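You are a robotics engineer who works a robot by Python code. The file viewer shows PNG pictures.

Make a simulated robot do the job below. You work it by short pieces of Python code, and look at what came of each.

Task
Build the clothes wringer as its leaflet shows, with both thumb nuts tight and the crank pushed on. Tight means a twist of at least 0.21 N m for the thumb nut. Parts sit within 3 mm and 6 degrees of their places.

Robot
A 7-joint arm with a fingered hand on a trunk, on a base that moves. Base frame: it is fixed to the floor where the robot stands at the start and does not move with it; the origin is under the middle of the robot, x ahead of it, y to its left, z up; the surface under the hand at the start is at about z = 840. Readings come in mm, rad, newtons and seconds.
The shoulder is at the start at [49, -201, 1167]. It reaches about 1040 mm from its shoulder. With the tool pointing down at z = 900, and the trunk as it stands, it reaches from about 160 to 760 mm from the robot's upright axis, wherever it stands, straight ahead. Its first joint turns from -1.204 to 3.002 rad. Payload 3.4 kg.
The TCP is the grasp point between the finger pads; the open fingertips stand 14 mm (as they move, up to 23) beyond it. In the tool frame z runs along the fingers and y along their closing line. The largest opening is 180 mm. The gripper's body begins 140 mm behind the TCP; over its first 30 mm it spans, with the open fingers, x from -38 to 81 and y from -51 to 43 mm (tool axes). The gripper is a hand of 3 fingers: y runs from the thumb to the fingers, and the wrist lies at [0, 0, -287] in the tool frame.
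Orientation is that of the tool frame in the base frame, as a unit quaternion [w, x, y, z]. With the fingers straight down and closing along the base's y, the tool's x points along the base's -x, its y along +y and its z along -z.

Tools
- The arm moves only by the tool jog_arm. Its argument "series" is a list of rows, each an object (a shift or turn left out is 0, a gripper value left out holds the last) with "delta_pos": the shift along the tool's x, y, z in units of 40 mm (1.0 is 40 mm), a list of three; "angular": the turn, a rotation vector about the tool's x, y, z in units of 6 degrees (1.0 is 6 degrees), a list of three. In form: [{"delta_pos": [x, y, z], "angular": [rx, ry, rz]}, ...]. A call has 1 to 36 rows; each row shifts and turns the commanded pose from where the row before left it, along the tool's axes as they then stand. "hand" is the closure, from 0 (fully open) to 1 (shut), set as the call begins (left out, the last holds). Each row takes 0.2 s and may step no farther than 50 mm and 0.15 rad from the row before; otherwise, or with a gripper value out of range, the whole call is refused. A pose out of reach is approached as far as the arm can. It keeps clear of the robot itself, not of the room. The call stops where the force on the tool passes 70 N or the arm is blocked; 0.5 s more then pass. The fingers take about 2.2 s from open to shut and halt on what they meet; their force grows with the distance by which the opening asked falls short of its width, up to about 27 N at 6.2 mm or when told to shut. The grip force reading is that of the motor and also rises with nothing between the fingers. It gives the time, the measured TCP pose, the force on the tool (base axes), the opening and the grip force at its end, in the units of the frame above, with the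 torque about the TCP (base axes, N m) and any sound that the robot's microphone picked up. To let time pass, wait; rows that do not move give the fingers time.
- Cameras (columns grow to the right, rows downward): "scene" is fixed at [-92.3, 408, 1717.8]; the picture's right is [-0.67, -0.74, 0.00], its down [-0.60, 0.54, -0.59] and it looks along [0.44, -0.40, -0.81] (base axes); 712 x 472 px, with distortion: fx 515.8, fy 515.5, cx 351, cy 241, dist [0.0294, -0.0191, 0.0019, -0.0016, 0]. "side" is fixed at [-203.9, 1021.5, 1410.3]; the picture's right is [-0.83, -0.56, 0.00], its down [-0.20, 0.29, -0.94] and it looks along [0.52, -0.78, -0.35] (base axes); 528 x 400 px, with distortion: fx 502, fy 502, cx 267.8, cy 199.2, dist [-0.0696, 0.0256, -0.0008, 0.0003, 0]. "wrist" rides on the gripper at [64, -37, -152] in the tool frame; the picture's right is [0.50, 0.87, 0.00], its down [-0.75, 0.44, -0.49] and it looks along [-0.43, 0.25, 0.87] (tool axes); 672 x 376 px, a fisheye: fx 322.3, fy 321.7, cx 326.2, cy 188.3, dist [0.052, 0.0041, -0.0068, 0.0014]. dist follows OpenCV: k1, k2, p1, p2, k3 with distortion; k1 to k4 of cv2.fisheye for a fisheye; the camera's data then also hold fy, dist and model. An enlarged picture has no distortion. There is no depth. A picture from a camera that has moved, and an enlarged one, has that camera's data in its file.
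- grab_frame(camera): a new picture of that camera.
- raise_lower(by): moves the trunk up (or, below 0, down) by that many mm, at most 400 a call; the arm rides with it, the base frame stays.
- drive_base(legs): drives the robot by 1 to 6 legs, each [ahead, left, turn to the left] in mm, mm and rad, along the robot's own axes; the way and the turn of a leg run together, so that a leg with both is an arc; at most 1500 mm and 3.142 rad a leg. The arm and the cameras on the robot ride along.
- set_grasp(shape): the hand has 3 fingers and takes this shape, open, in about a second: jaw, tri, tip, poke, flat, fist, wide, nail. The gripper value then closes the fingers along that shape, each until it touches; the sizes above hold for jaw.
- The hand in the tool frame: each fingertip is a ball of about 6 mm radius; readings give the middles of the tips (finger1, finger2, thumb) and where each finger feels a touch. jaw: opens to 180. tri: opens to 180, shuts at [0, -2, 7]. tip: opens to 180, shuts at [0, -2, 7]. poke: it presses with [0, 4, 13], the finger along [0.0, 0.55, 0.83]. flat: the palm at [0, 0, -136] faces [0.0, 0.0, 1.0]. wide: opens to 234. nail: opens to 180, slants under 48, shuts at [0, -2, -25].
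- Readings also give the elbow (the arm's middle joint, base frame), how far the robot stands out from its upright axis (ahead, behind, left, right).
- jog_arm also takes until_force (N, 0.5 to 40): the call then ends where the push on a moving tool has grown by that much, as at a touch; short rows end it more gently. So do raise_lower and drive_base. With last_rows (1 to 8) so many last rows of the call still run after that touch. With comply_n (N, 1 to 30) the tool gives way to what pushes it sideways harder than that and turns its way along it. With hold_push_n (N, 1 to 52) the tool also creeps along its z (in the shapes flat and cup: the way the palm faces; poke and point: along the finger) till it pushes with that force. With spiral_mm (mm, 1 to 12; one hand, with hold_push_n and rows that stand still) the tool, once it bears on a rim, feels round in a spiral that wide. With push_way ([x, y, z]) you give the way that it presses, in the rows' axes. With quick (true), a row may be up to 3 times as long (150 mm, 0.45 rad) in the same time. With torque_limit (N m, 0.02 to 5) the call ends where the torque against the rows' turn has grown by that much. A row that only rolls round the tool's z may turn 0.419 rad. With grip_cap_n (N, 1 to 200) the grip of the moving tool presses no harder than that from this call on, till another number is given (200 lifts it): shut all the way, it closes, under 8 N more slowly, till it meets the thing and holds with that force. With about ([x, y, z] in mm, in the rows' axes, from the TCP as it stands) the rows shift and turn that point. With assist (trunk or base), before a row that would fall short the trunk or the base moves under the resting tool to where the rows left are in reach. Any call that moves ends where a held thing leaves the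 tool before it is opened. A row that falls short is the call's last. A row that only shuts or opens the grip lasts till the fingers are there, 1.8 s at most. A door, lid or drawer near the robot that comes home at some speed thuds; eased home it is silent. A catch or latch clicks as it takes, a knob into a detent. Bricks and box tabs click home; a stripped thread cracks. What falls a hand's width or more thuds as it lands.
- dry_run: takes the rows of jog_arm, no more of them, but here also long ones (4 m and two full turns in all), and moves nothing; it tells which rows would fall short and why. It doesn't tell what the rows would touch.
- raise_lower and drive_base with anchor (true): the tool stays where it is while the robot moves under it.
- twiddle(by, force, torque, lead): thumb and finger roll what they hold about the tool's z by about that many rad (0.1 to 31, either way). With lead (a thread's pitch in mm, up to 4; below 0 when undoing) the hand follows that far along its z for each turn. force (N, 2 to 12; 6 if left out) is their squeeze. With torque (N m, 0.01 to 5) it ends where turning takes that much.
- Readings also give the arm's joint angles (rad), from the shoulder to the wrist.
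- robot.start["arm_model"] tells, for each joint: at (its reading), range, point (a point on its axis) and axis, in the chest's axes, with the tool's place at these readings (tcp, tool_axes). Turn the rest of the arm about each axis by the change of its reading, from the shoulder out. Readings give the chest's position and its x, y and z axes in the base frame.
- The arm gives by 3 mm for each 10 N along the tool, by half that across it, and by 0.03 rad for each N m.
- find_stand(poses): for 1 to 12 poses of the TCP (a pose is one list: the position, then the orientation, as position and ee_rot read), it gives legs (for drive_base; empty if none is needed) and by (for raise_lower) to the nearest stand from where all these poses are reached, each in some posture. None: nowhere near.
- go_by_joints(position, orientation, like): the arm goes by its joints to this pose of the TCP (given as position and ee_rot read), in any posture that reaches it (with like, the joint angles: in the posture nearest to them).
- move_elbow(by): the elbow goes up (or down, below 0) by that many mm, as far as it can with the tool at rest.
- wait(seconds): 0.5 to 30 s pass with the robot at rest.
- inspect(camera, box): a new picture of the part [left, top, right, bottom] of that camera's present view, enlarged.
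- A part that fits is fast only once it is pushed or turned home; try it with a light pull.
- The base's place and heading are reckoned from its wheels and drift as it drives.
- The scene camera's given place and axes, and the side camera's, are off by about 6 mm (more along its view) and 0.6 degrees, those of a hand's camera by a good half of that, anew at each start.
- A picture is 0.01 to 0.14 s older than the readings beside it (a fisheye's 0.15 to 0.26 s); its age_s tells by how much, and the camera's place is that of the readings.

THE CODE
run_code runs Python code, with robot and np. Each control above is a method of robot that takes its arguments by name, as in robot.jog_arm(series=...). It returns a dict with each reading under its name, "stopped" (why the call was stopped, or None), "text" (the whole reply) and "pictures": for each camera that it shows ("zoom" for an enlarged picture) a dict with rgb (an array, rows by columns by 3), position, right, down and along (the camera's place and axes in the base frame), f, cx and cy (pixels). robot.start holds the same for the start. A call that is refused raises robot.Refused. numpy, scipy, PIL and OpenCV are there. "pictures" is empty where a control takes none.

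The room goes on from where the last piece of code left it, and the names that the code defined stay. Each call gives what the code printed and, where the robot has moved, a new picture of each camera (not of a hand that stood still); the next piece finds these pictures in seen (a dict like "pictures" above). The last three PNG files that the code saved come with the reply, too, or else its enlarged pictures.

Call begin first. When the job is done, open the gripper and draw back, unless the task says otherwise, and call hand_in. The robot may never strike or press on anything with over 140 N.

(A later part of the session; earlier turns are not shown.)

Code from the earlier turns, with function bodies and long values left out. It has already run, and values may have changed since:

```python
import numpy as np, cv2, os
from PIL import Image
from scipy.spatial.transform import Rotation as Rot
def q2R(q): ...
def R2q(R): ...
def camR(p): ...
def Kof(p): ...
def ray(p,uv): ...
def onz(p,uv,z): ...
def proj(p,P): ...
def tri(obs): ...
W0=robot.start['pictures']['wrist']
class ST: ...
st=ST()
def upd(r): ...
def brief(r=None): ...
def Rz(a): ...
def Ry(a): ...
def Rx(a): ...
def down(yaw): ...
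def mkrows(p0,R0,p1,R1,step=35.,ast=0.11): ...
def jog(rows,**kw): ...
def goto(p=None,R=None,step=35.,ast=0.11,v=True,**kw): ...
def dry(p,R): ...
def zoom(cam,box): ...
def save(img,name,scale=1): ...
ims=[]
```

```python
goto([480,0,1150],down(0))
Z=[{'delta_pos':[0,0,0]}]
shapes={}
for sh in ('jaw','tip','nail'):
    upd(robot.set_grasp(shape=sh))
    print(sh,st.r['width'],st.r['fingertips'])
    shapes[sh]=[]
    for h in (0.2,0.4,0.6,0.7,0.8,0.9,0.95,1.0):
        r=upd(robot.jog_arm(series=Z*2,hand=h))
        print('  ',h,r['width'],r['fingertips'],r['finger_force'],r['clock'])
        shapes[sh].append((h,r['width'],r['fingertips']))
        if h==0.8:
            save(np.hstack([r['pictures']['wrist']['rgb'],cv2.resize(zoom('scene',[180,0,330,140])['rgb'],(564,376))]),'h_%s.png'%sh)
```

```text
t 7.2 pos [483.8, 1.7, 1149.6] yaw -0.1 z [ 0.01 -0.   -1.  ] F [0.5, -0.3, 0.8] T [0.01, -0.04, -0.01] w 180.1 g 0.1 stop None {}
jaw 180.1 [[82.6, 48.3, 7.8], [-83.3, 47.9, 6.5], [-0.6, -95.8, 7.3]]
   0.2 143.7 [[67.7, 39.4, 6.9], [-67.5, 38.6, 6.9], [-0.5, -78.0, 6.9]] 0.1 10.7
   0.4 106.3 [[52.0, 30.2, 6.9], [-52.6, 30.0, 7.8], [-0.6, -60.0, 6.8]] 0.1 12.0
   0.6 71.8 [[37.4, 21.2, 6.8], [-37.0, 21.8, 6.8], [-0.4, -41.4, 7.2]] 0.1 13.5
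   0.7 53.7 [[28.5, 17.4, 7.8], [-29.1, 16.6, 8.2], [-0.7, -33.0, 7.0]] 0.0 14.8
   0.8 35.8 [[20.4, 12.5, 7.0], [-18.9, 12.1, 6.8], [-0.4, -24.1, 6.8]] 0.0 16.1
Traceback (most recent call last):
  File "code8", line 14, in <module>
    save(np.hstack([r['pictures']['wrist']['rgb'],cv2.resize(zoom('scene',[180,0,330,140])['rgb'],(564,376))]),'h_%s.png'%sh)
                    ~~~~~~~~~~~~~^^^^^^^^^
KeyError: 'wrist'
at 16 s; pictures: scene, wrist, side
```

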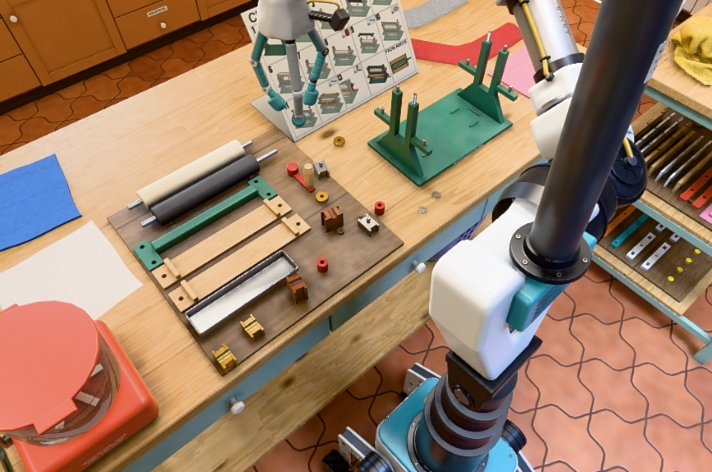

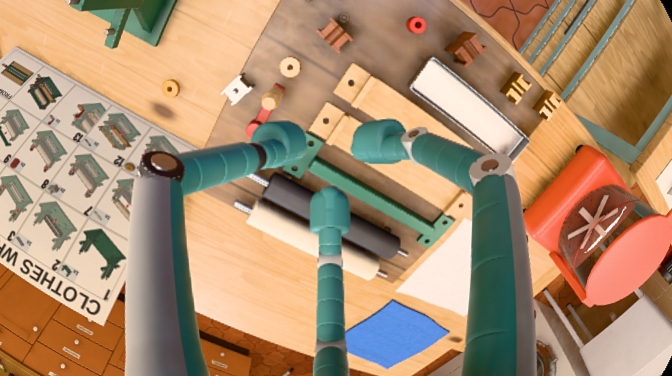

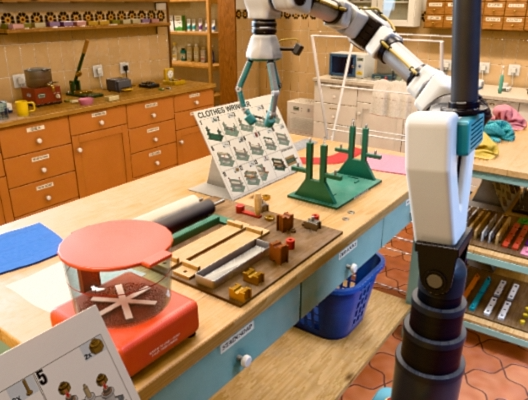

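```python
def grab(c='wrist'): return robot.grab_frame(camera=c)['pictures'][c]
def tile(ims,n=None,h=None):
    h=h or max(i.shape[0] for i in ims)
    ims=[cv2.resize(i,(int(i.shape[1]*h/i.shape[0]),h),interpolation=cv2.INTER_CUBIC) for i in ims]
    n=n or len(ims); rows=[np.hstack(ims[i:i+n]) for i in range(0,len(ims),n)]
    w=max(r.shape[1] for r in rows)
    return np.vstack([np.pad(r,((0,0),(0,w-r.shape[1]),(0,0))) for r in rows])
for sh in ('jaw','tip','nail'):
    upd(robot.set_grasp(shape=sh))
    print(sh,st.r['width'],st.r['fingertips'])
    shapes[sh]=[];ims=[]
    for h in (0.6,0.7,0.8,0.85,0.9,0.95,1.0):
        r=upd(robot.jog_arm(series=Z*2,hand=h))
        print('  ',h,r['width'],r['fingertips'],r['finger_force'],r['clock'])
        shapes[sh].append((h,r['width'],r['fingertips']))
        if h in (0.85,1.0):
            ims+=[zoom('wrist',[230,80,430,260])['rgb'],zoom('side',[225,60,305,140])['rgb'],zoom('scene',[240,30,350,140])['rgb']]
    save(tile(ims,3,400),'h_%s.png'%sh)
```

```text
jaw 104.0 [[49.7, 29.7, 7.5], [-50.6, 29.1, 6.8], [1.0, -59.6, 7.0]]
   0.6 72.0 [[35.6, 21.3, 6.7], [-36.1, 21.1, 7.6], [0.2, -42.0, 6.9]] 0.0 18.8
   0.7 52.6 [[28.5, 15.9, 7.4], [-29.3, 16.2, 6.5], [0.3, -34.3, 8.0]] 0.0 20.4
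   0.8 34.3 [[20.9, 12.2, 7.4], [-21.0, 12.3, 7.0], [0.2, -23.9, 7.0]] 0.1 21.7
   0.85 27.1 [[17.6, 10.3, 6.3], [-16.8, 9.9, 6.7], [-0.4, -20.3, 6.7]] 0.0 22.7
   0.9 18.3 [[12.7, 7.9, 7.1], [-11.7, 7.5, 6.9], [0.1, -14.5, 5.9]] 0.0 23.8
   0.95 8.7 [[10.0, 5.3, 6.8], [-9.7, 4.9, 7.1], [-0.4, -11.4, 7.5]] 0.1 24.7
   1.0 0.3 [[5.5, 3.3, 7.0], [-2.1, 4.2, 7.7], [-0.3, -1.9, 5.4]] 26.6 25.9
tip 178.7 [[80.2, 46.1, 8.4], [-74.2, 42.8, 11.3], [-0.1, -90.7, 9.3]]
   0.6 71.4 [[37.2, 20.7, 6.9], [-36.3, 21.0, 7.1], [0.1, -42.1, 6.9]] 0.0 29.0
   0.7 52.7 [[27.8, 16.1, 8.7], [-29.6, 15.9, 8.5], [0.1, -33.7, 7.3]] 0.0 30.3
   0.8 34.4 [[21.1, 12.4, 6.9], [-20.5, 12.8, 6.5], [-0.3, -24.7, 8.1]] 0.0 31.7
   0.85 26.7 [[17.2, 9.2, 7.3], [-16.6, 9.9, 7.1], [0.0, -20.1, 7.2]] 0.1 32.5
   0.9 17.3 [[13.3, 7.7, 6.9], [-13.6, 7.1, 7.9], [0.5, -16.0, 7.5]] 0.0 33.5
   0.95 10.1 [[9.9, 4.6, 6.9], [-8.3, 5.5, 6.6], [0.1, -10.0, 7.1]] 0.1 34.7
   1.0 0.2 [[3.1, 4.0, 7.5], [-3.9, 3.0, 7.4], [0.1, -1.5, 6.3]] 26.7 35.9
nail 179.0 [[82.7, 46.8, 7.9], [-76.2, 42.6, 10.7], [-0.2, -91.4, 9.2]]
   0.6 71.8 [[35.4, 20.7, 7.7], [-36.2, 21.4, 6.6], [-0.4, -43.0, 7.4]] 0.0 39.0
   0.7 54.2 [[28.8, 16.8, -17.2], [-28.1, 17.2, -15.9], [0.3, -33.0, -16.7]] 0.1 40.4
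   0.8 36.0 [[20.9, 12.0, -25.1], [-21.2, 12.2, -25.4], [0.0, -23.7, -24.8]] 0.2 41.8
   0.85 26.0 [[17.1, 9.7, -24.6], [-16.8, 9.4, -26.1], [0.5, -19.1, -25.6]] 0.1 42.9
   0.9 17.9 [[12.7, 6.9, -24.4], [-12.3, 7.2, -25.2], [0.1, -14.5, -25.0]] 0.0 43.9
   0.95 8.7 [[9.2, 5.1, -25.8], [-8.8, 5.2, -25.1], [0.4, -12.0, -25.7]] 0.1 44.8
   1.0 0.0 [[4.5, 2.2, -26.5], [-4.2, 3.3, -26.8], [-0.2, -3.5, -27.5]] 26.9 45.8
at 46 s; pictures: scene, wrist, side, h_jaw.png, h_tip.png, h_nail.png
```

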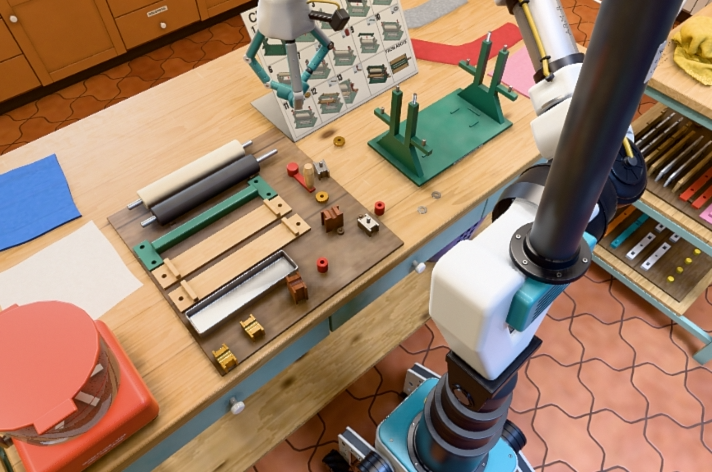

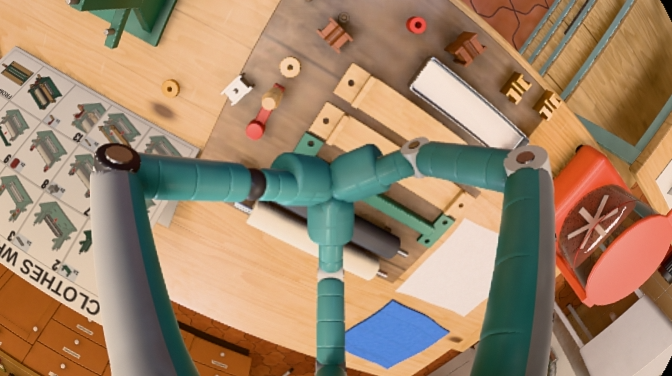

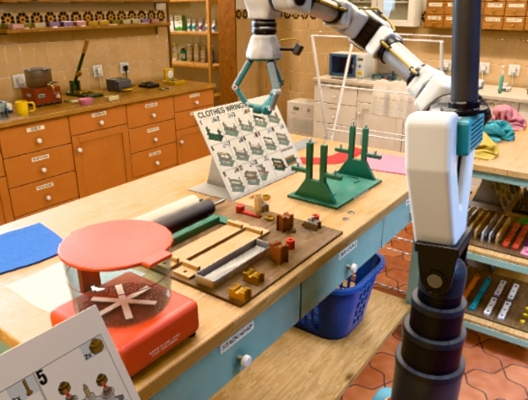

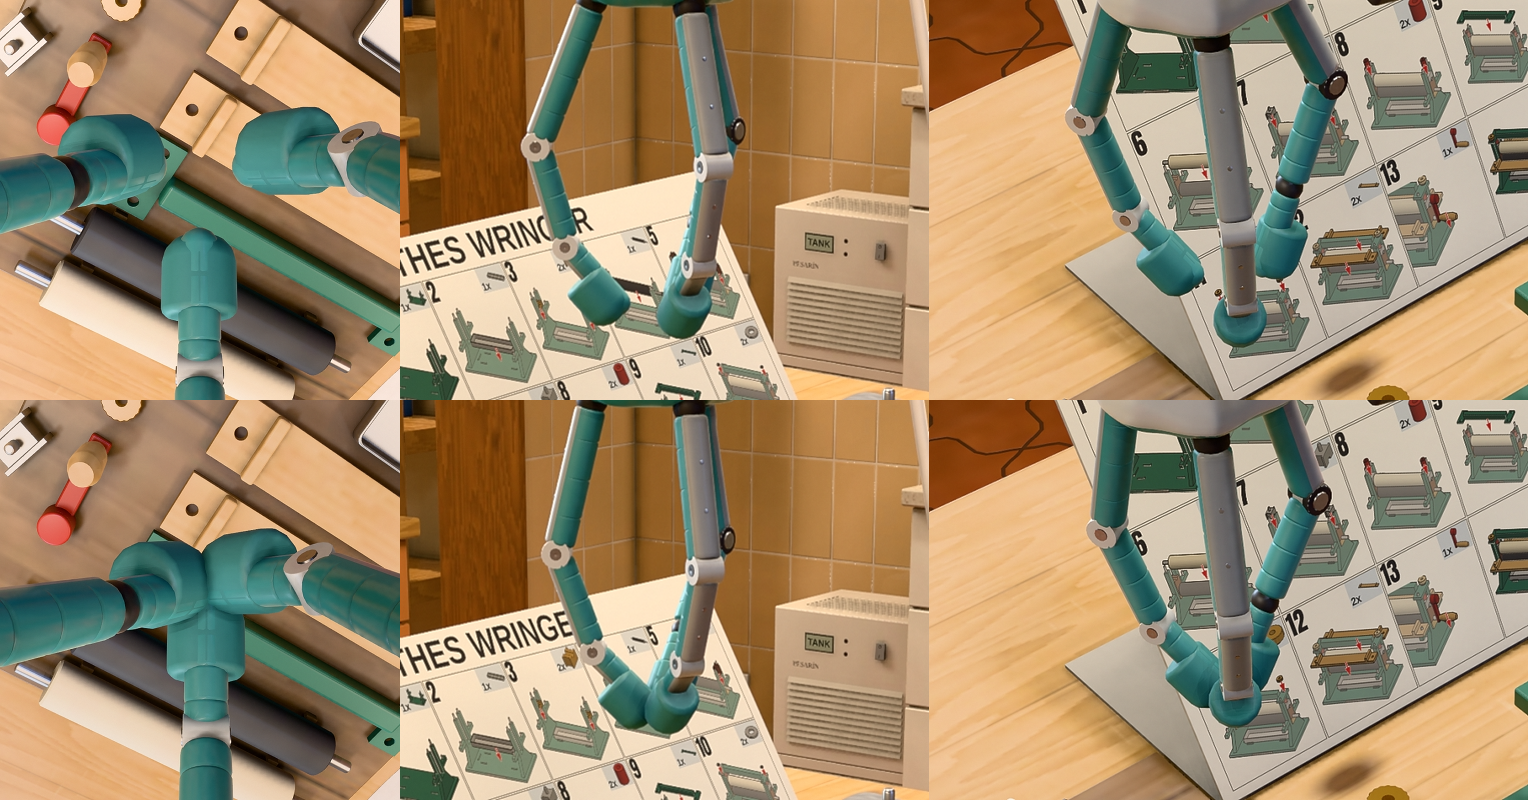

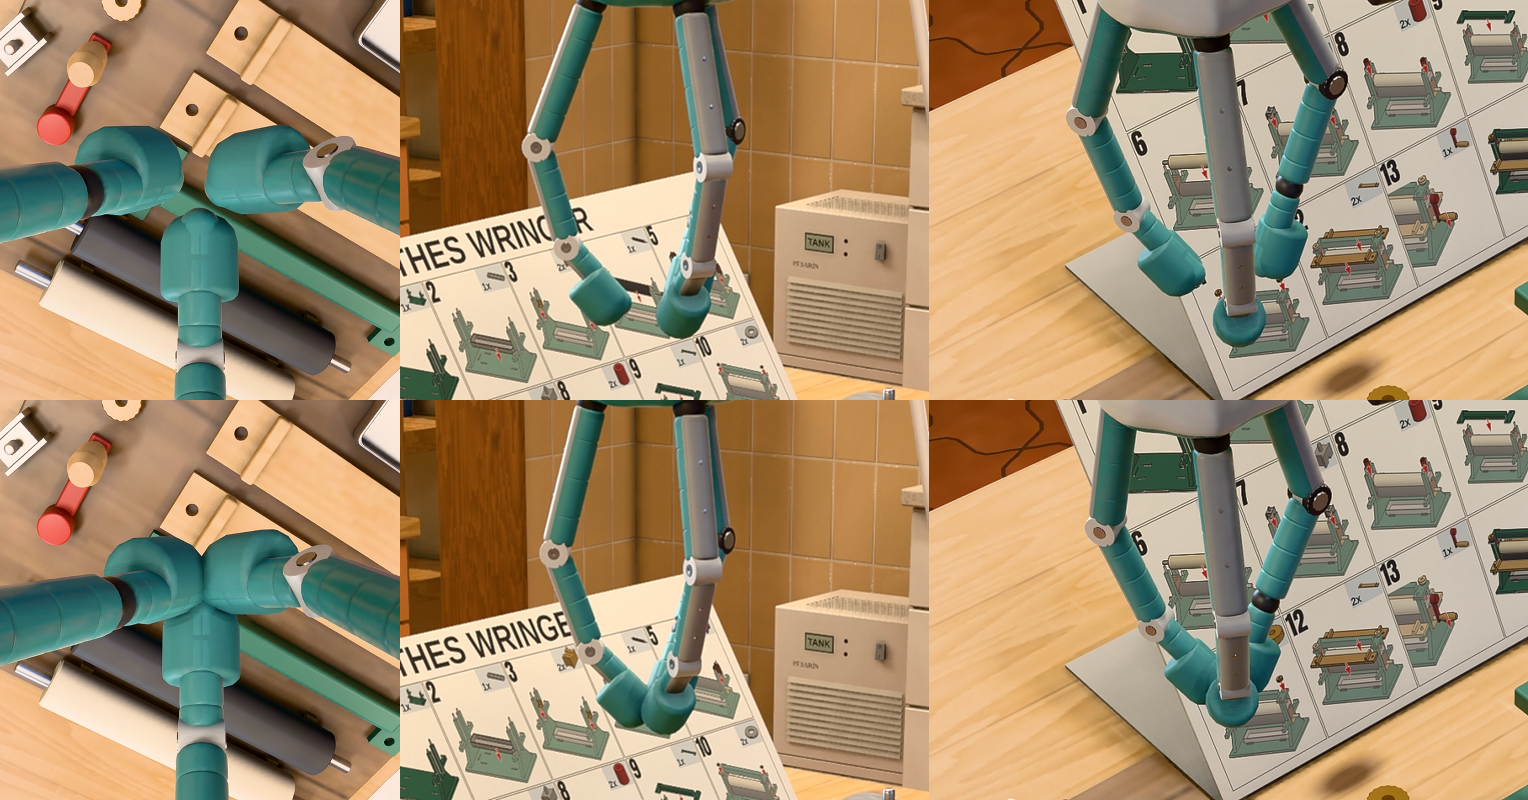

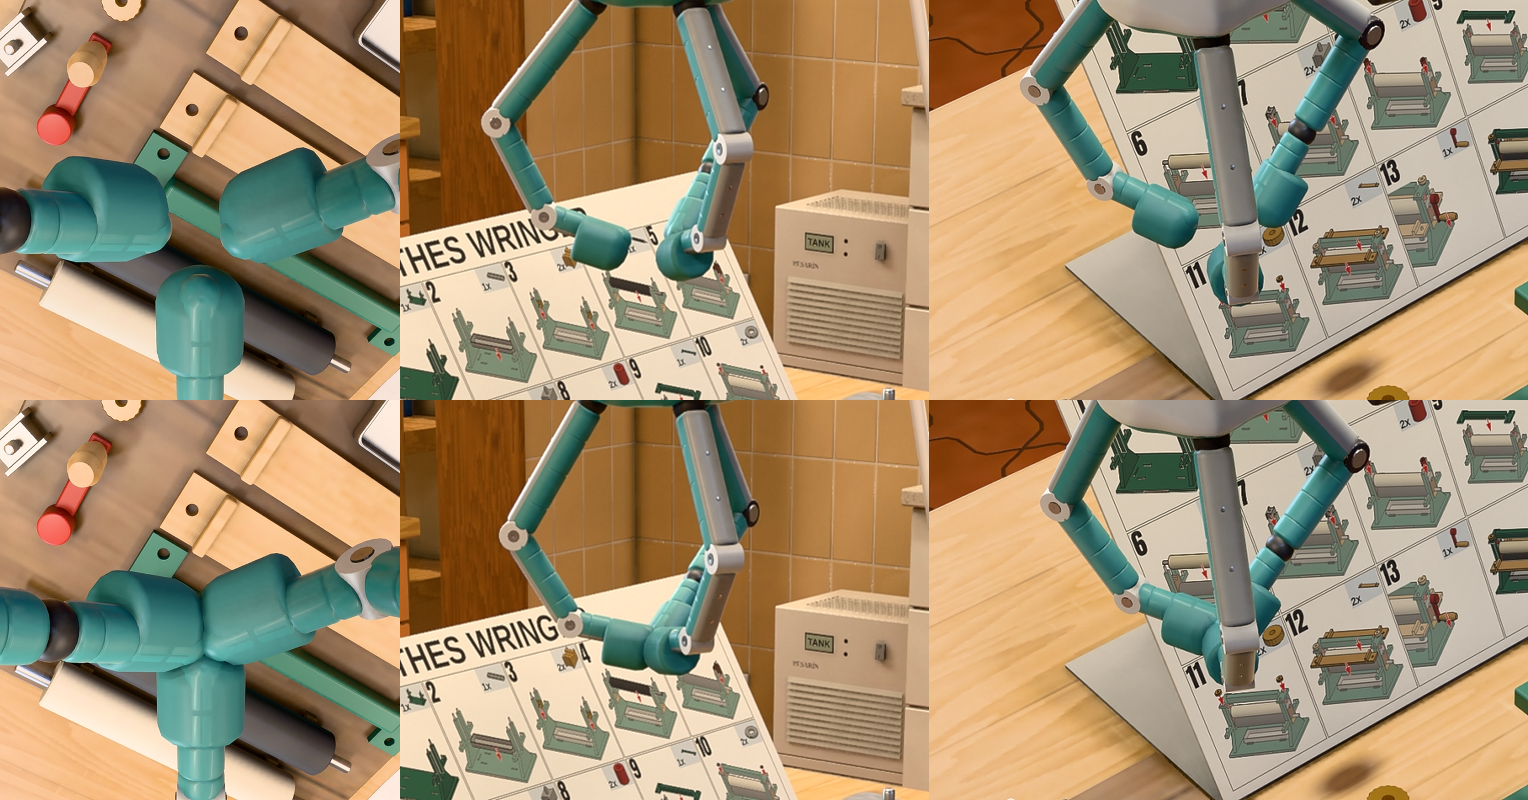

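```python
import time,pickle
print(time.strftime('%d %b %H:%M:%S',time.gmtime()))
upd(robot.set_grasp(shape='jaw')); upd(robot.jog_arm(series=Z*10,hand=0))
CN=np.array([[-0.5,0.8660254,0],[0,0,0],[0,0,0]])
print(W0['right'],W0['down'],W0['along'], q2R(robot.start['ee_rot']).T@camR(W0), q2R(robot.start['ee_rot']).T@(W0['position']-np.array(robot.start['position'])))
views=[]
def snap(tag=''):
    upd(robot.wait(seconds=0.5))
    w=grab('wrist')
    z=zoom('wrist',[176,0,476,300])
    v=dict(tag=tag,r={k:x for k,x in st.r.items() if k!='pictures'},w=w,z=z); views.append(v); return v
for p,R in [([480,50,1060],down(0)),([480,50,1060],down(-60)),([500,50,1060],down(-130)),([500,-80,1060],down(-130)),([480,-60,1060],down(60))]:
    print(dry(p,R).split('\n')[0])
    goto(p,R); v=snap('mat'); print(st.r['joint angles'])
print({k:x for k,x in v['z'].items() if k!='rgb'},{k:x for k,x in v['w'].items() if k!='rgb'})
save(tile([v['z']['rgb'] for v in views],3,500),'a1.png')
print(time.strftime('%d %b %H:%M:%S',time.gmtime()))
```

```text
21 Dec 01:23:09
[-0.5   0.87  0.  ] [0.75 0.43 0.49] [ 0.43  0.25 -0.87] [[ 0.5  -0.76 -0.42]
 [ 0.87  0.44  0.25]
 [-0.   -0.49  0.87]] [  62.8  -37.5 -151.6]
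every row is in reach
t 50.1 pos [479.9, 49.5, 1061.1] yaw 0.2 z [-0.01 -0.   -1.  ] F [-0.4, -0.3, 0.0] T [-0.02, -0.03, 0.02] w 179.3 g 0.1 stop None {}
[2.103, 0.349, -1.534, 1.918, 2.023, -1.604, 0.009]
every row is in reach
t 53.1 pos [478.9, 50.1, 1059.8] yaw -60.0 z [ 0. -0. -1.] F [-0.2, -0.3, 1.1] T [0.0, -0.01, 0.0] w 179.3 g 0.1 stop None {}
[2.239, 0.335, -1.672, 1.916, 2.105, -1.487, 1.005]
every row is in reach
t 56.4 pos [501.1, 49.9, 1061.4] yaw -130.1 z [-0.   -0.01 -1.  ] F [-0.1, 0.6, 0.3] T [-0.01, 0.02, 0.02] w 179.3 g 0.1 stop None {}
[2.382, 0.271, -1.866, 1.836, 2.222, -1.358, 2.087]
every row is in reach
t 58.4 pos [499.8, -80.2, 1059.2] yaw -129.9 z [ 0.01  0.   -1.  ] F [-0.1, 0.0, 0.5] T [0.03, 0.01, -0.02] w 179.3 g 0.0 stop None {}
[2.438, 0.574, -1.95, 2.026, 2.169, -1.389, 1.97]
would fall short: row 16, 17, 18, 19, 20, 21, 22, 23, 24, 25, 26, 27 (row 16: joint 3, 5, 7 at its end (1 is at the shoulder); short by 1.0 mm and 0.105 rad; another posture of the arm reaches the last pose; with assist the robot looks for a place from which the rows are in reach)
t 62.6 pos [488.2, -68.7, 1061.1] yaw 137.5 z [-0.01  0.01 -1.  ] F [-0.2, 0.1, -0.6] T [0.01, 0.0, -0.03] w 179.3 g 0.1 stop None {}
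[2.902, 0.08, -2.552, 1.937, 2.848, -0.984, 3.023]
{'position': array([ 561.6,  -84.4, 1212.8]), 'right': array([-0.21, -0.98, -0.  ]), 'down': array([-0.85,  0.18,  0.5 ]), 'along': array([-0.49,  0.11, -0.87]), 'f': 606.3, 'cx': 336.3, 'cy': 430.6, 'age_s': 0.237} {'position': array([ 561.6,  -84.4, 1212.8]), 'right': array([-0.21, -0.98, -0.  ]), 'down': array([-0.85,  0.18,  0.5 ]), 'along': array([-0.49,  0.11, -0.87]), 'f': 322.3, 'cx': 326.2, 'cy': 188.3, 'fy': 321.7, 'dist': array([ 0.05,  0.  , -0.01,  0.  ]), 'model': 'fisheye', 'age_s': 0.237}
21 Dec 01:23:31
at 63 s; pictures: scene, wrist, side, a1.png
```

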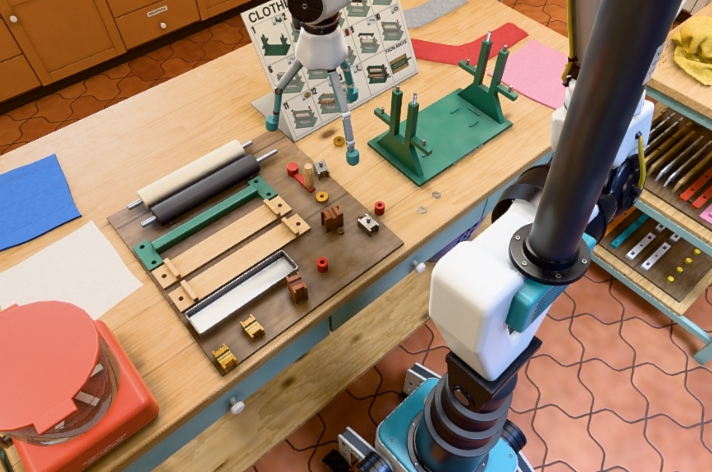

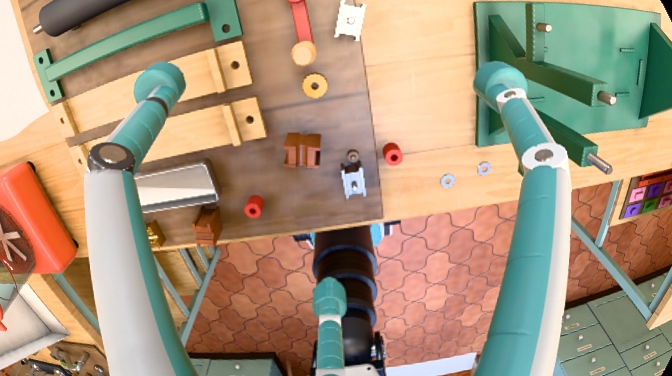

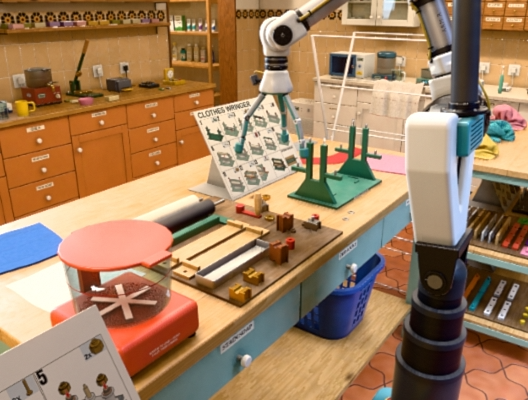

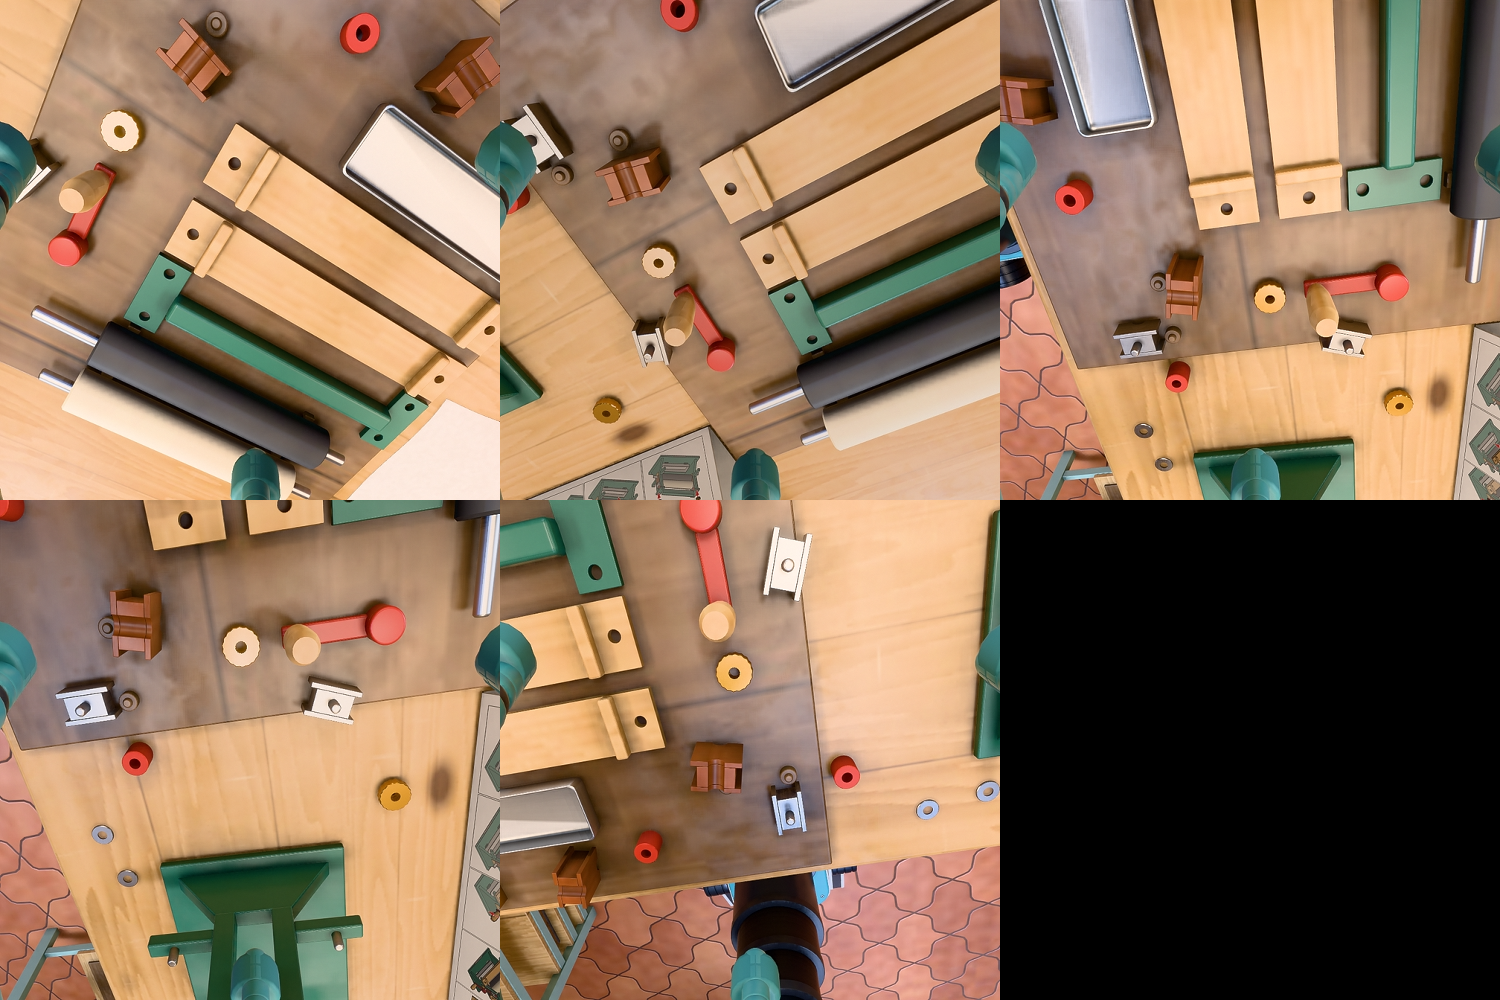

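```python
def yawof(R): return np.degrees(np.arctan2(-R[0,1],R[1,1]))
def goto(p=None,R=None,step=35.,ast=0.11,v=True,check=True,**kw):
    p=st.p if p is None else np.array(p,float); R=st.R if R is None else R
    rows=mkrows(st.p,st.R,p,R,step,ast)
    if check and (np.linalg.norm(p-st.p)>25 or Rot.from_matrix(st.R.T@R).magnitude()>0.1):
        t=robot.dry_run(series=mkrows(st.p,st.R,p,R))['text'].split('\n')[0]
        if not t.startswith('every row'): raise RuntimeError(t)
    r=jog(rows,**kw)
    if v: brief(r)
    return r
goto([490,-60,1100],down(-130),check=False); print(st.r['joint angles'])
goto([480,-60,1100],down(-40)); print(st.r['joint angles'])
goto([450,-60,1080],down(50)); snap('mat'); print(st.r['joint angles'])
goto([450,-60,1090],down(0));
for p,R in [([440,-260,1090],down(0)),([480,-300,1090],down(-100)),([500,-410,1090],down(-60)),([470,-450,1090],down(10)),([480,-520,1090],down(60))]:
    goto(p,R); v=snap('frame'); print(st.r['joint angles'])
save(tile([v['z']['rgb'] for v in views[5:]],3,500),'a1.png')
```

```text
t 66.5 pos [491.8, -59.1, 1100.7] yaw -130.1 z [ 0.  0. -1.] F [-0.3, 0.1, -0.5] T [-0.02, 0.01, -0.03] w 179.3 g 0.1 stop None {}
[2.525, 0.506, -1.95, 1.957, 2.286, -1.417, 1.943]
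t 70.0 pos [478.9, -60.7, 1100.2] yaw -39.6 z [ 0.  0. -1.] F [1.0, -0.5, -0.9] T [-0.03, 0.01, 0.0] w 179.3 g 0.1 stop None {}
[2.314, 0.592, -1.677, 2.011, 2.161, -1.585, 0.515]
t 73.4 pos [449.4, -59.7, 1081.3] yaw 49.8 z [ 0.  0. -1.] F [-0.2, -1.0, 0.3] T [-0.02, -0.02, 0.0] w 179.3 g 0.1 stop None {}
[2.1, 0.639, -1.442, 2.136, 2.073, -1.698, -0.887]
t 76.0 pos [449.9, -61.4, 1089.3] yaw 0.0 z [-0. -0. -1.] F [-0.5, 0.9, -0.2] T [-0.03, 0.01, -0.03] w 179.3 g 0.1 stop None {}
t 77.8 pos [439.8, -260.1, 1089.5] yaw 0.1 z [-0. -0. -1.] F [-1.0, 0.0, 0.9] T [0.04, -0.01, 0.02] w 179.3 g 0.2 stop None {}
[2.269, 1.101, -1.597, 2.21, 2.098, -1.815, -0.405]
t 82.0 pos [479.8, -298.6, 1091.2] yaw -100.0 z [ 0.01  0.01 -1.  ] F [-0.6, 0.0, 0.9] T [-0.01, -0.02, 0.01] w 179.3 g 0.0 stop None {}
[2.363, 1.103, -1.78, 2.075, 2.042, -1.775, 1.162]
t 85.0 pos [499.2, -410.6, 1090.9] yaw -60.1 z [ 0. -0. -1.] F [-0.1, 1.5, -0.3] T [0.03, 0.01, 0.02] w 179.3 g 0.0 stop None {}
[2.3, 1.222, -1.751, 1.909, 1.911, -1.892, 0.201]
t 88.3 pos [470.8, -451.1, 1090.1] yaw 10.2 z [-0.01  0.01 -1.  ] F [-0.2, -1.0, -0.7] T [0.03, -0.01, 0.0] w 179.3 g 0.1 stop None {}
[2.238, 1.326, -1.646, 1.932, 1.887, -1.97, -1.082]
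t 90.8 pos [479.6, -519.1, 1089.0] yaw 59.7 z [ 0.  0. -1.] F [0.0, -1.3, 0.1] T [-0.01, 0.01, -0.01] w 179.3 g 0.1 stop None {}
[2.264, 1.354, -1.682, 1.787, 1.796, -1.995, -2.142]
at 91 s; pictures: scene, wrist, side, a1.png
```

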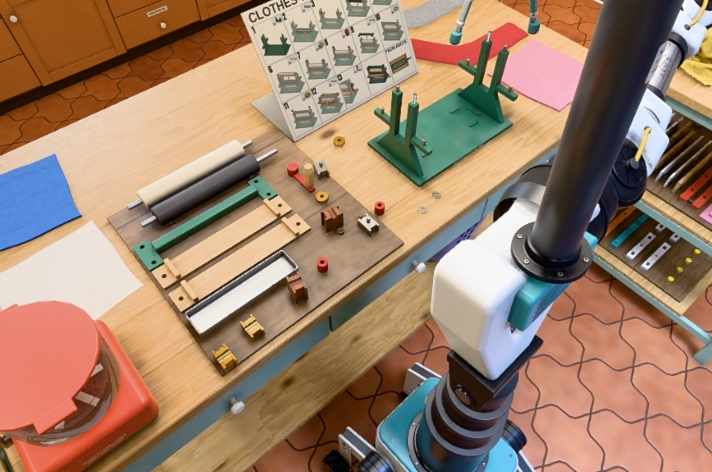

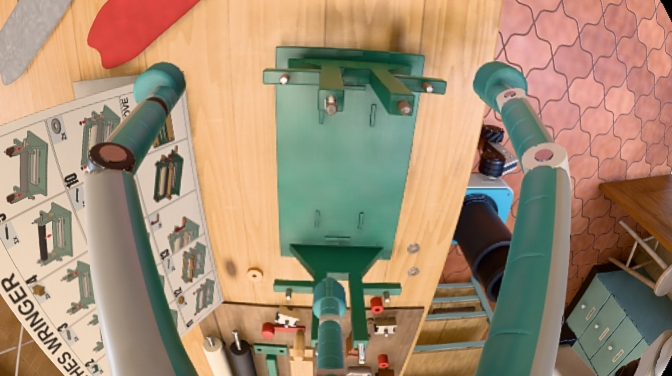

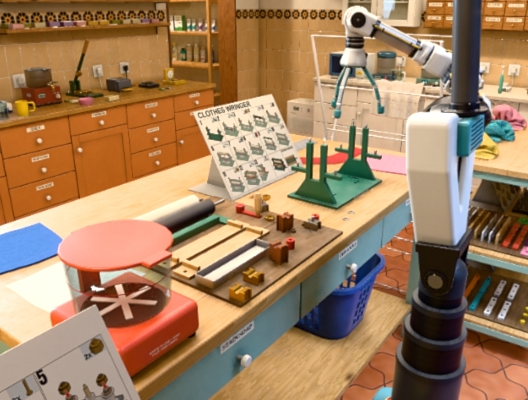

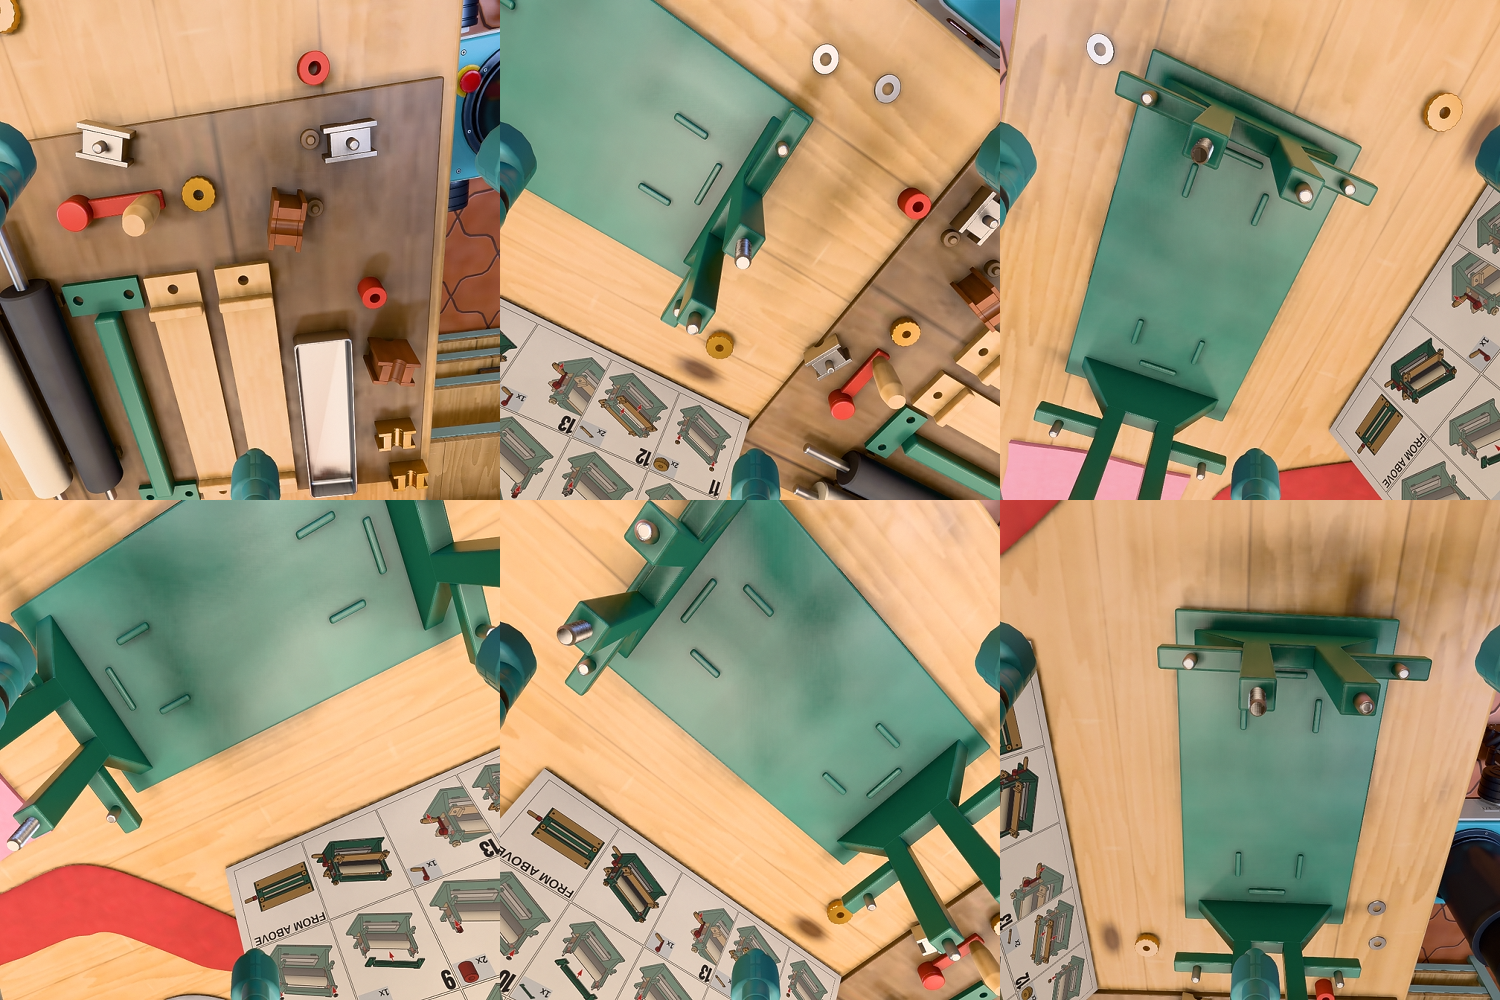

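```python
goto([480,-400,1090],down(0))
upd(robot.raise_lower(by=120)); brief(); print(st.r['joint angles'],st.r['chest position'],st.r['robot x, y, heading'])
n0=len(views)
L=[([480,-520,1090],down(60)),([470,-500,1090],down(-30)),([480,-400,1090],down(-120)),([480,-270,1090],down(-120)),([480,-280,1090],down(-30)),([480,-270,1090],down(60)),
   ([480,-250,1090],down(120)),([470,-130,1090],down(120)),([500,-130,1050],down(40)),([500,-130,1050],down(-40)),([500,-100,1050],down(-110))]
for p,R in L:
    goto(p,R); v=snap('b'); print(st.r['joint angles'])
save(tile([v['z']['rgb'] for v in views[n0:]],4,400),'a1.png')
```

```text
t 93.9 pos [479.7, -397.9, 1090.0] yaw 0.2 z [-0.01  0.   -1.  ] F [0.2, -1.0, 0.7] T [0.02, 0.02, 0.01] w 179.3 g 0.0 stop None {}
t 96.1 pos [480.0, -399.5, 1209.4] yaw 0.3 z [-0. -0. -1.] F [0.2, -0.1, -1.0] T [0.05, 0.0, 0.02] w 179.3 g 0.0 stop None {}
[1.871, 1.203, -1.328, 1.913, 1.854, -2.011, -0.791] [9.4, -7.4, 1286.9] [-1.6, -2.5, 0.001]
t 98.8 pos [480.3, -521.1, 1091.3] yaw 59.9 z [-0. -0. -1.] F [0.4, 0.6, 0.9] T [-0.02, -0.01, -0.01] w 179.3 g 0.3 stop None {}
[1.621, 1.391, -1.358, 1.833, 1.635, -1.808, -2.166]
t 102.8 pos [469.7, -499.1, 1089.4] yaw -30.0 z [ 0.  0. -1.] F [-0.3, -0.3, -0.1] T [0.03, -0.01, 0.04] w 179.3 g 0.0 stop None {}
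[1.557, 1.408, -1.299, 1.913, 1.646, -1.798, -0.538]
t 106.9 pos [479.2, -399.2, 1089.7] yaw -119.7 z [ 0.  0. -1.] F [-0.5, 0.1, -0.2] T [0.01, 0.0, 0.0] w 179.3 g 0.1 stop None {}
[1.539, 1.293, -1.302, 2.053, 1.662, -1.778, 1.286]
t 109.3 pos [481.5, -270.8, 1090.2] yaw -120.3 z [ 0. -0. -1.] F [-1.0, -0.2, -0.1] T [-0.01, -0.03, 0.0] w 179.3 g 0.1 stop None {}
[1.566, 1.08, -1.288, 2.166, 1.707, -1.799, 1.627]
t 113.3 pos [479.3, -279.5, 1088.9] yaw -29.5 z [-0.  0. -1.] F [0.8, 0.3, -0.3] T [-0.01, 0.02, 0.03] w 179.3 g 0.0 stop None {}
[1.527, 1.094, -1.248, 2.161, 1.7, -1.815, 0.026]
t 117.4 pos [480.9, -268.7, 1092.1] yaw 60.0 z [ 0.  0. -1.] F [-0.5, 0.6, -0.3] T [0.01, -0.03, -0.02] w 179.3 g 0.1 stop None {}
[1.546, 1.075, -1.241, 2.162, 1.716, -1.827, -1.513]
t 120.4 pos [479.6, -252.0, 1089.0] yaw 120.3 z [-0. -0. -1.] F [0.4, -0.3, -0.8] T [-0.01, 0.01, -0.02] w 179.3 g 0.1 stop None {}
[1.515, 1.033, -1.21, 2.175, 1.707, -1.843, -2.515]
t 122.2 pos [469.3, -130.1, 1088.9] yaw 120.0 z [-0.   -0.01 -1.  ] F [0.0, 0.3, -0.2] T [-0.04, 0.0, -0.02] w 179.3 g 0.1 stop None {}
[1.59, 0.784, -1.295, 2.19, 1.733, -1.801, -2.241]
t 125.8 pos [500.3, -130.3, 1050.8] yaw 39.9 z [ 0.  0. -1.] F [0.5, -0.6, 1.3] T [0.01, -0.01, 0.03] w 179.3 g 0.0 stop None {}
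[1.588, 0.768, -1.4, 2.112, 1.655, -1.717, -0.918]
t 129.3 pos [500.7, -129.9, 1049.5] yaw -39.8 z [-0.  0. -1.] F [-0.1, -0.4, -0.7] T [0.01, 0.03, 0.0] w 179.3 g 0.0 stop None {}
[1.587, 0.77, -1.412, 2.112, 1.648, -1.705, 0.469]
t 132.6 pos [499.9, -99.1, 1049.5] yaw -110.1 z [-0. -0. -1.] F [0.8, 0.5, 0.1] T [0.02, 0.0, 0.04] w 179.3 g 0.1 stop None {}
[1.628, 0.7, -1.454, 2.094, 1.665, -1.682, 1.751]
at 133 s; pictures: scene, wrist, side, a1.png
```

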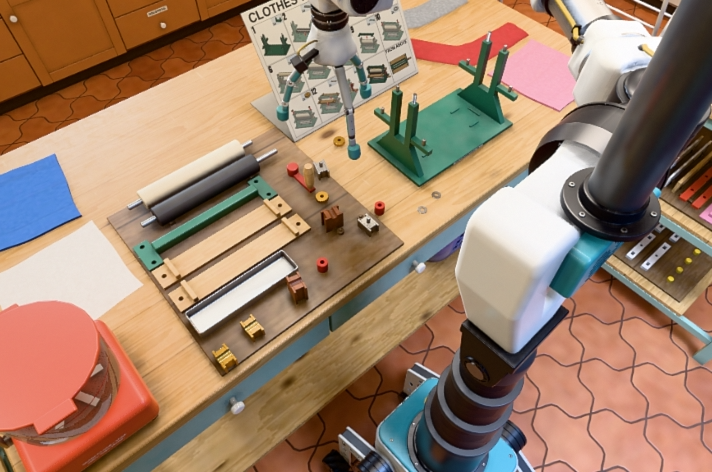

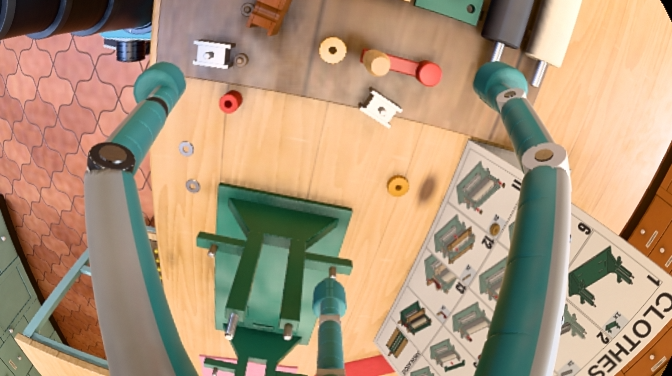

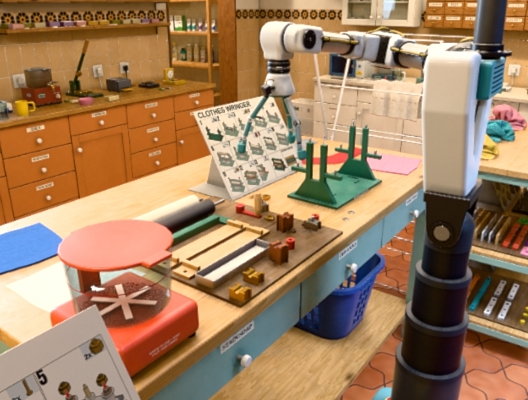

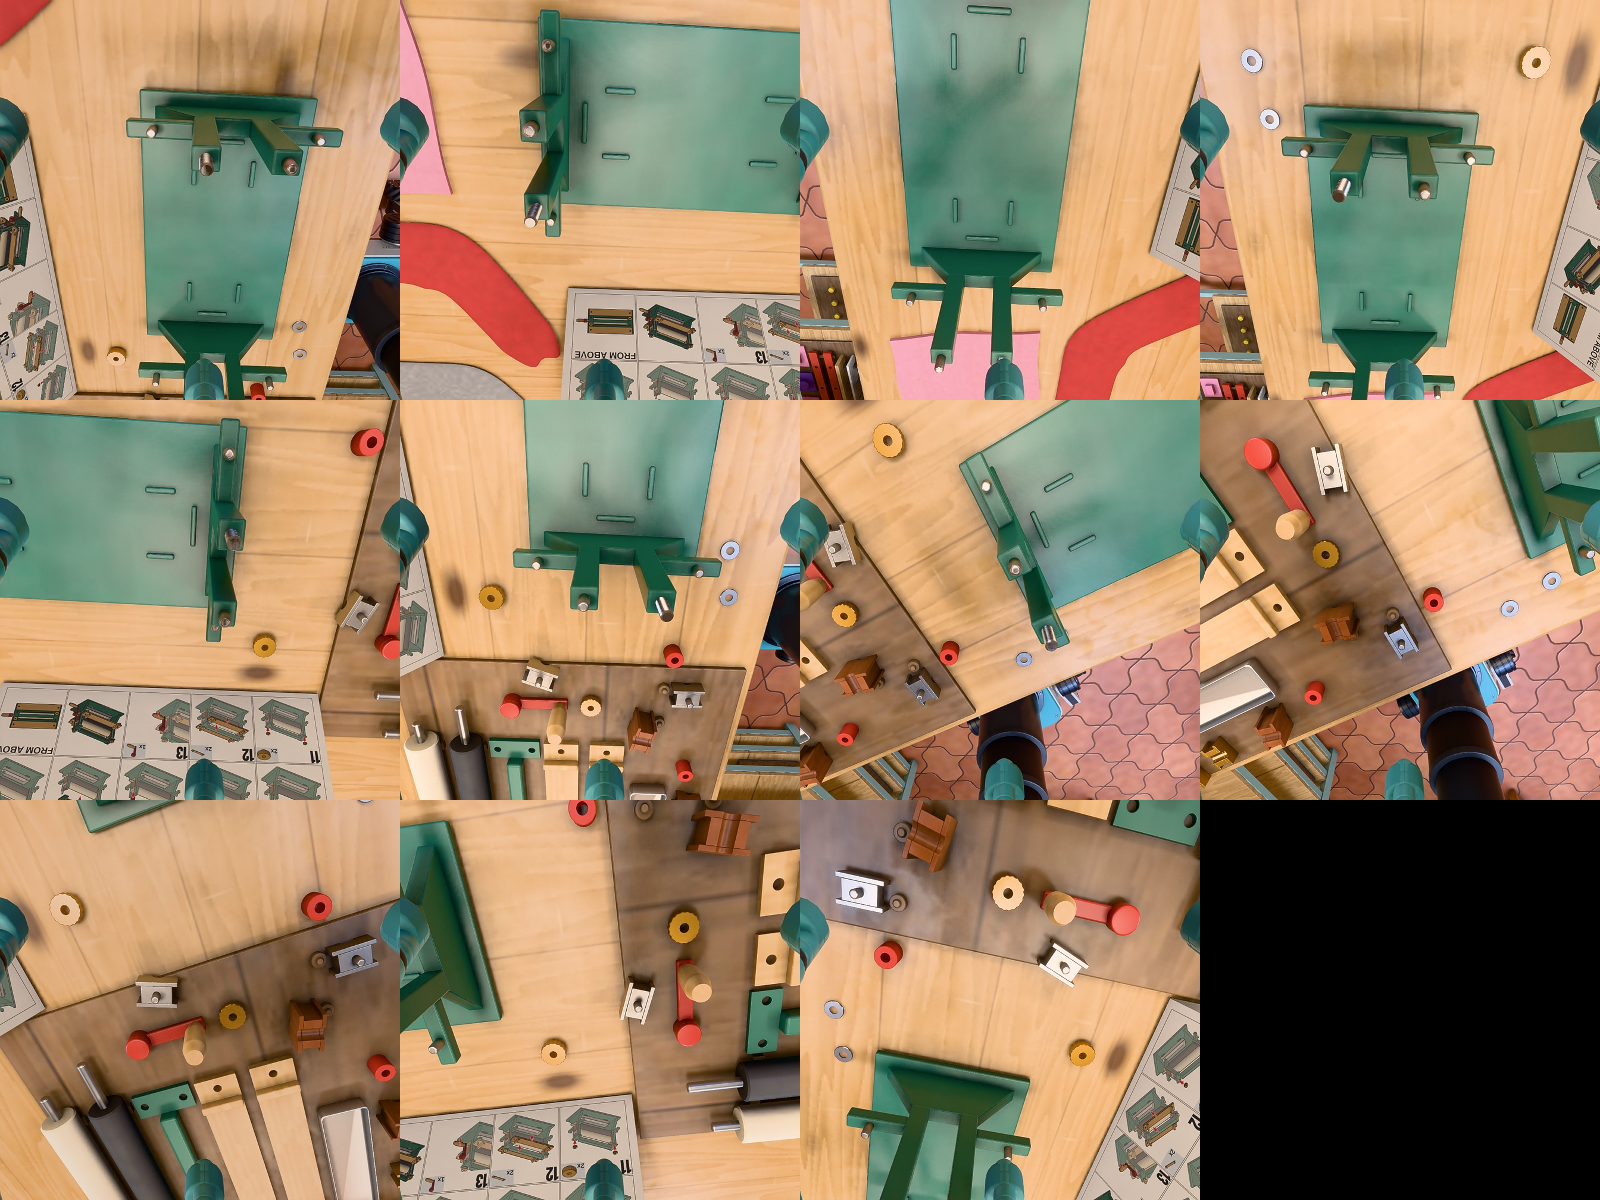

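```python
# nominal camera in tool
Ms=[q2R(v['r']['ee_rot']).T@camR(v['z']) for v in views]
RC=Rot.from_matrix(Ms).mean().as_matrix()
ps=np.array([ (camR(v['z'])@RC.T).T@(v['z']['position']-np.array(v['r']['position'])) for v in views])
print(RC, ps.mean(0), ps.std(0), np.degrees([Rot.from_matrix(RC.T@m).magnitude() for m in Ms]))
def planeimg(p,O,U,V,nu,nv,res):
    u,v=np.meshgrid(np.arange(nu)/res,np.arange(nv)/res)
    P=O+u[...,None]*U+v[...,None]*V
    c=(P-p['position'])@camR(p)
    zc=np.where(c[...,2]>1,c[...,2],1e-3)
    mx=(c[...,0]/zc*p['f']+p['cx']).astype(np.float32); my=(c[...,1]/zc*p.get('fy',p['f'])+p['cy']).astype(np.float32)
    return cv2.remap(p['rgb'],np.clip(mx,-10,5000),np.clip(my,-10,5000),cv2.INTER_CUBIC)
sift=cv2.SIFT_create(contrastThreshold=0.015)
def feats(p,O,U,V,nu,nv,res):
    im=planeimg(p,O,U,V,nu,nv,res); g=cv2.cvtColor(im,cv2.COLOR_RGB2GRAY)
    m=cv2.erode((im.sum(2)>0).astype(np.uint8),np.ones((15,15)))
    k=sift.detect(g,m)
    k=list({(round(x.pt[0],1),round(x.pt[1],1)):x for x in k if 2.5<x.size<25}.values())
    for x in k: x.angle=0
    if not k: return np.zeros((0,3)),np.zeros((0,128),np.float32)
    k,d=sift.compute(g,k)
    P=np.array([O+x.pt[0]/res*U+x.pt[1]/res*V for x in k]); return P,d
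O=np.array([260,-700,841.]);U=np.array([1.,0,0]);V=np.array([0,1.,0])
F1=[feats(v['z'],O,U,V,840,2000,2) for v in views]
print([len(f[0]) for f in F1])
def match(F,gate=9):
    M=[]
    for i in range(len(F)):
        for j in range(i+1,len(F)):
            (P,a),(Q,b)=F[i],F[j]
            if len(P)<3 or len(Q)<3: continue
            D=np.linalg.norm(P[:,None]-Q[None],axis=2)
            E=np.sqrt(np.maximum((a**2).sum(1)[:,None]+(b**2).sum(1)[None]-2*a@b.T,0))
            E[D>gate]=1e4
            for k in range(len(P)):
                o=np.argsort(E[k])[:2]
                if E[k,o[0]]<170 and E[k,o[0]]<0.7*E[k,o[1]] and np.argmin(E[:,o[0]])==k: M.append((i,j,P[k],Q[o[0]]))
    return M
M1=match(F1); print(len(M1))
d=np.array([m[2]-m[3] for m in M1]); print(np.percentile(np.linalg.norm(d,axis=1),[10,50,90]))
save(tile([planeimg(views[i]['z'],O,U,V,420,1000,1) for i in (3,7,14,20)]),'a1.png')
```

```text
[[ 0.5  -0.75 -0.43]
 [ 0.87  0.44  0.25]
 [-0.   -0.49  0.87]] [  63.81  -37.09 -151.35] [0.71 0.74 0.94] [0.18 0.16 0.16 0.17 0.13 0.06 0.14 0.15 0.16 0.1  0.13 0.16 0.15 0.1  0.07 0.06 0.16 0.16 0.11 0.08 0.19 0.13]
[368, 448, 850, 692, 632, 810, 773, 672, 238, 601, 775, 742, 228, 410, 747, 285, 1024, 1025, 917, 519, 311, 597]
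2397
[1.67 4.84 7.8 ]
at 133 s; pictures: a1.png
```

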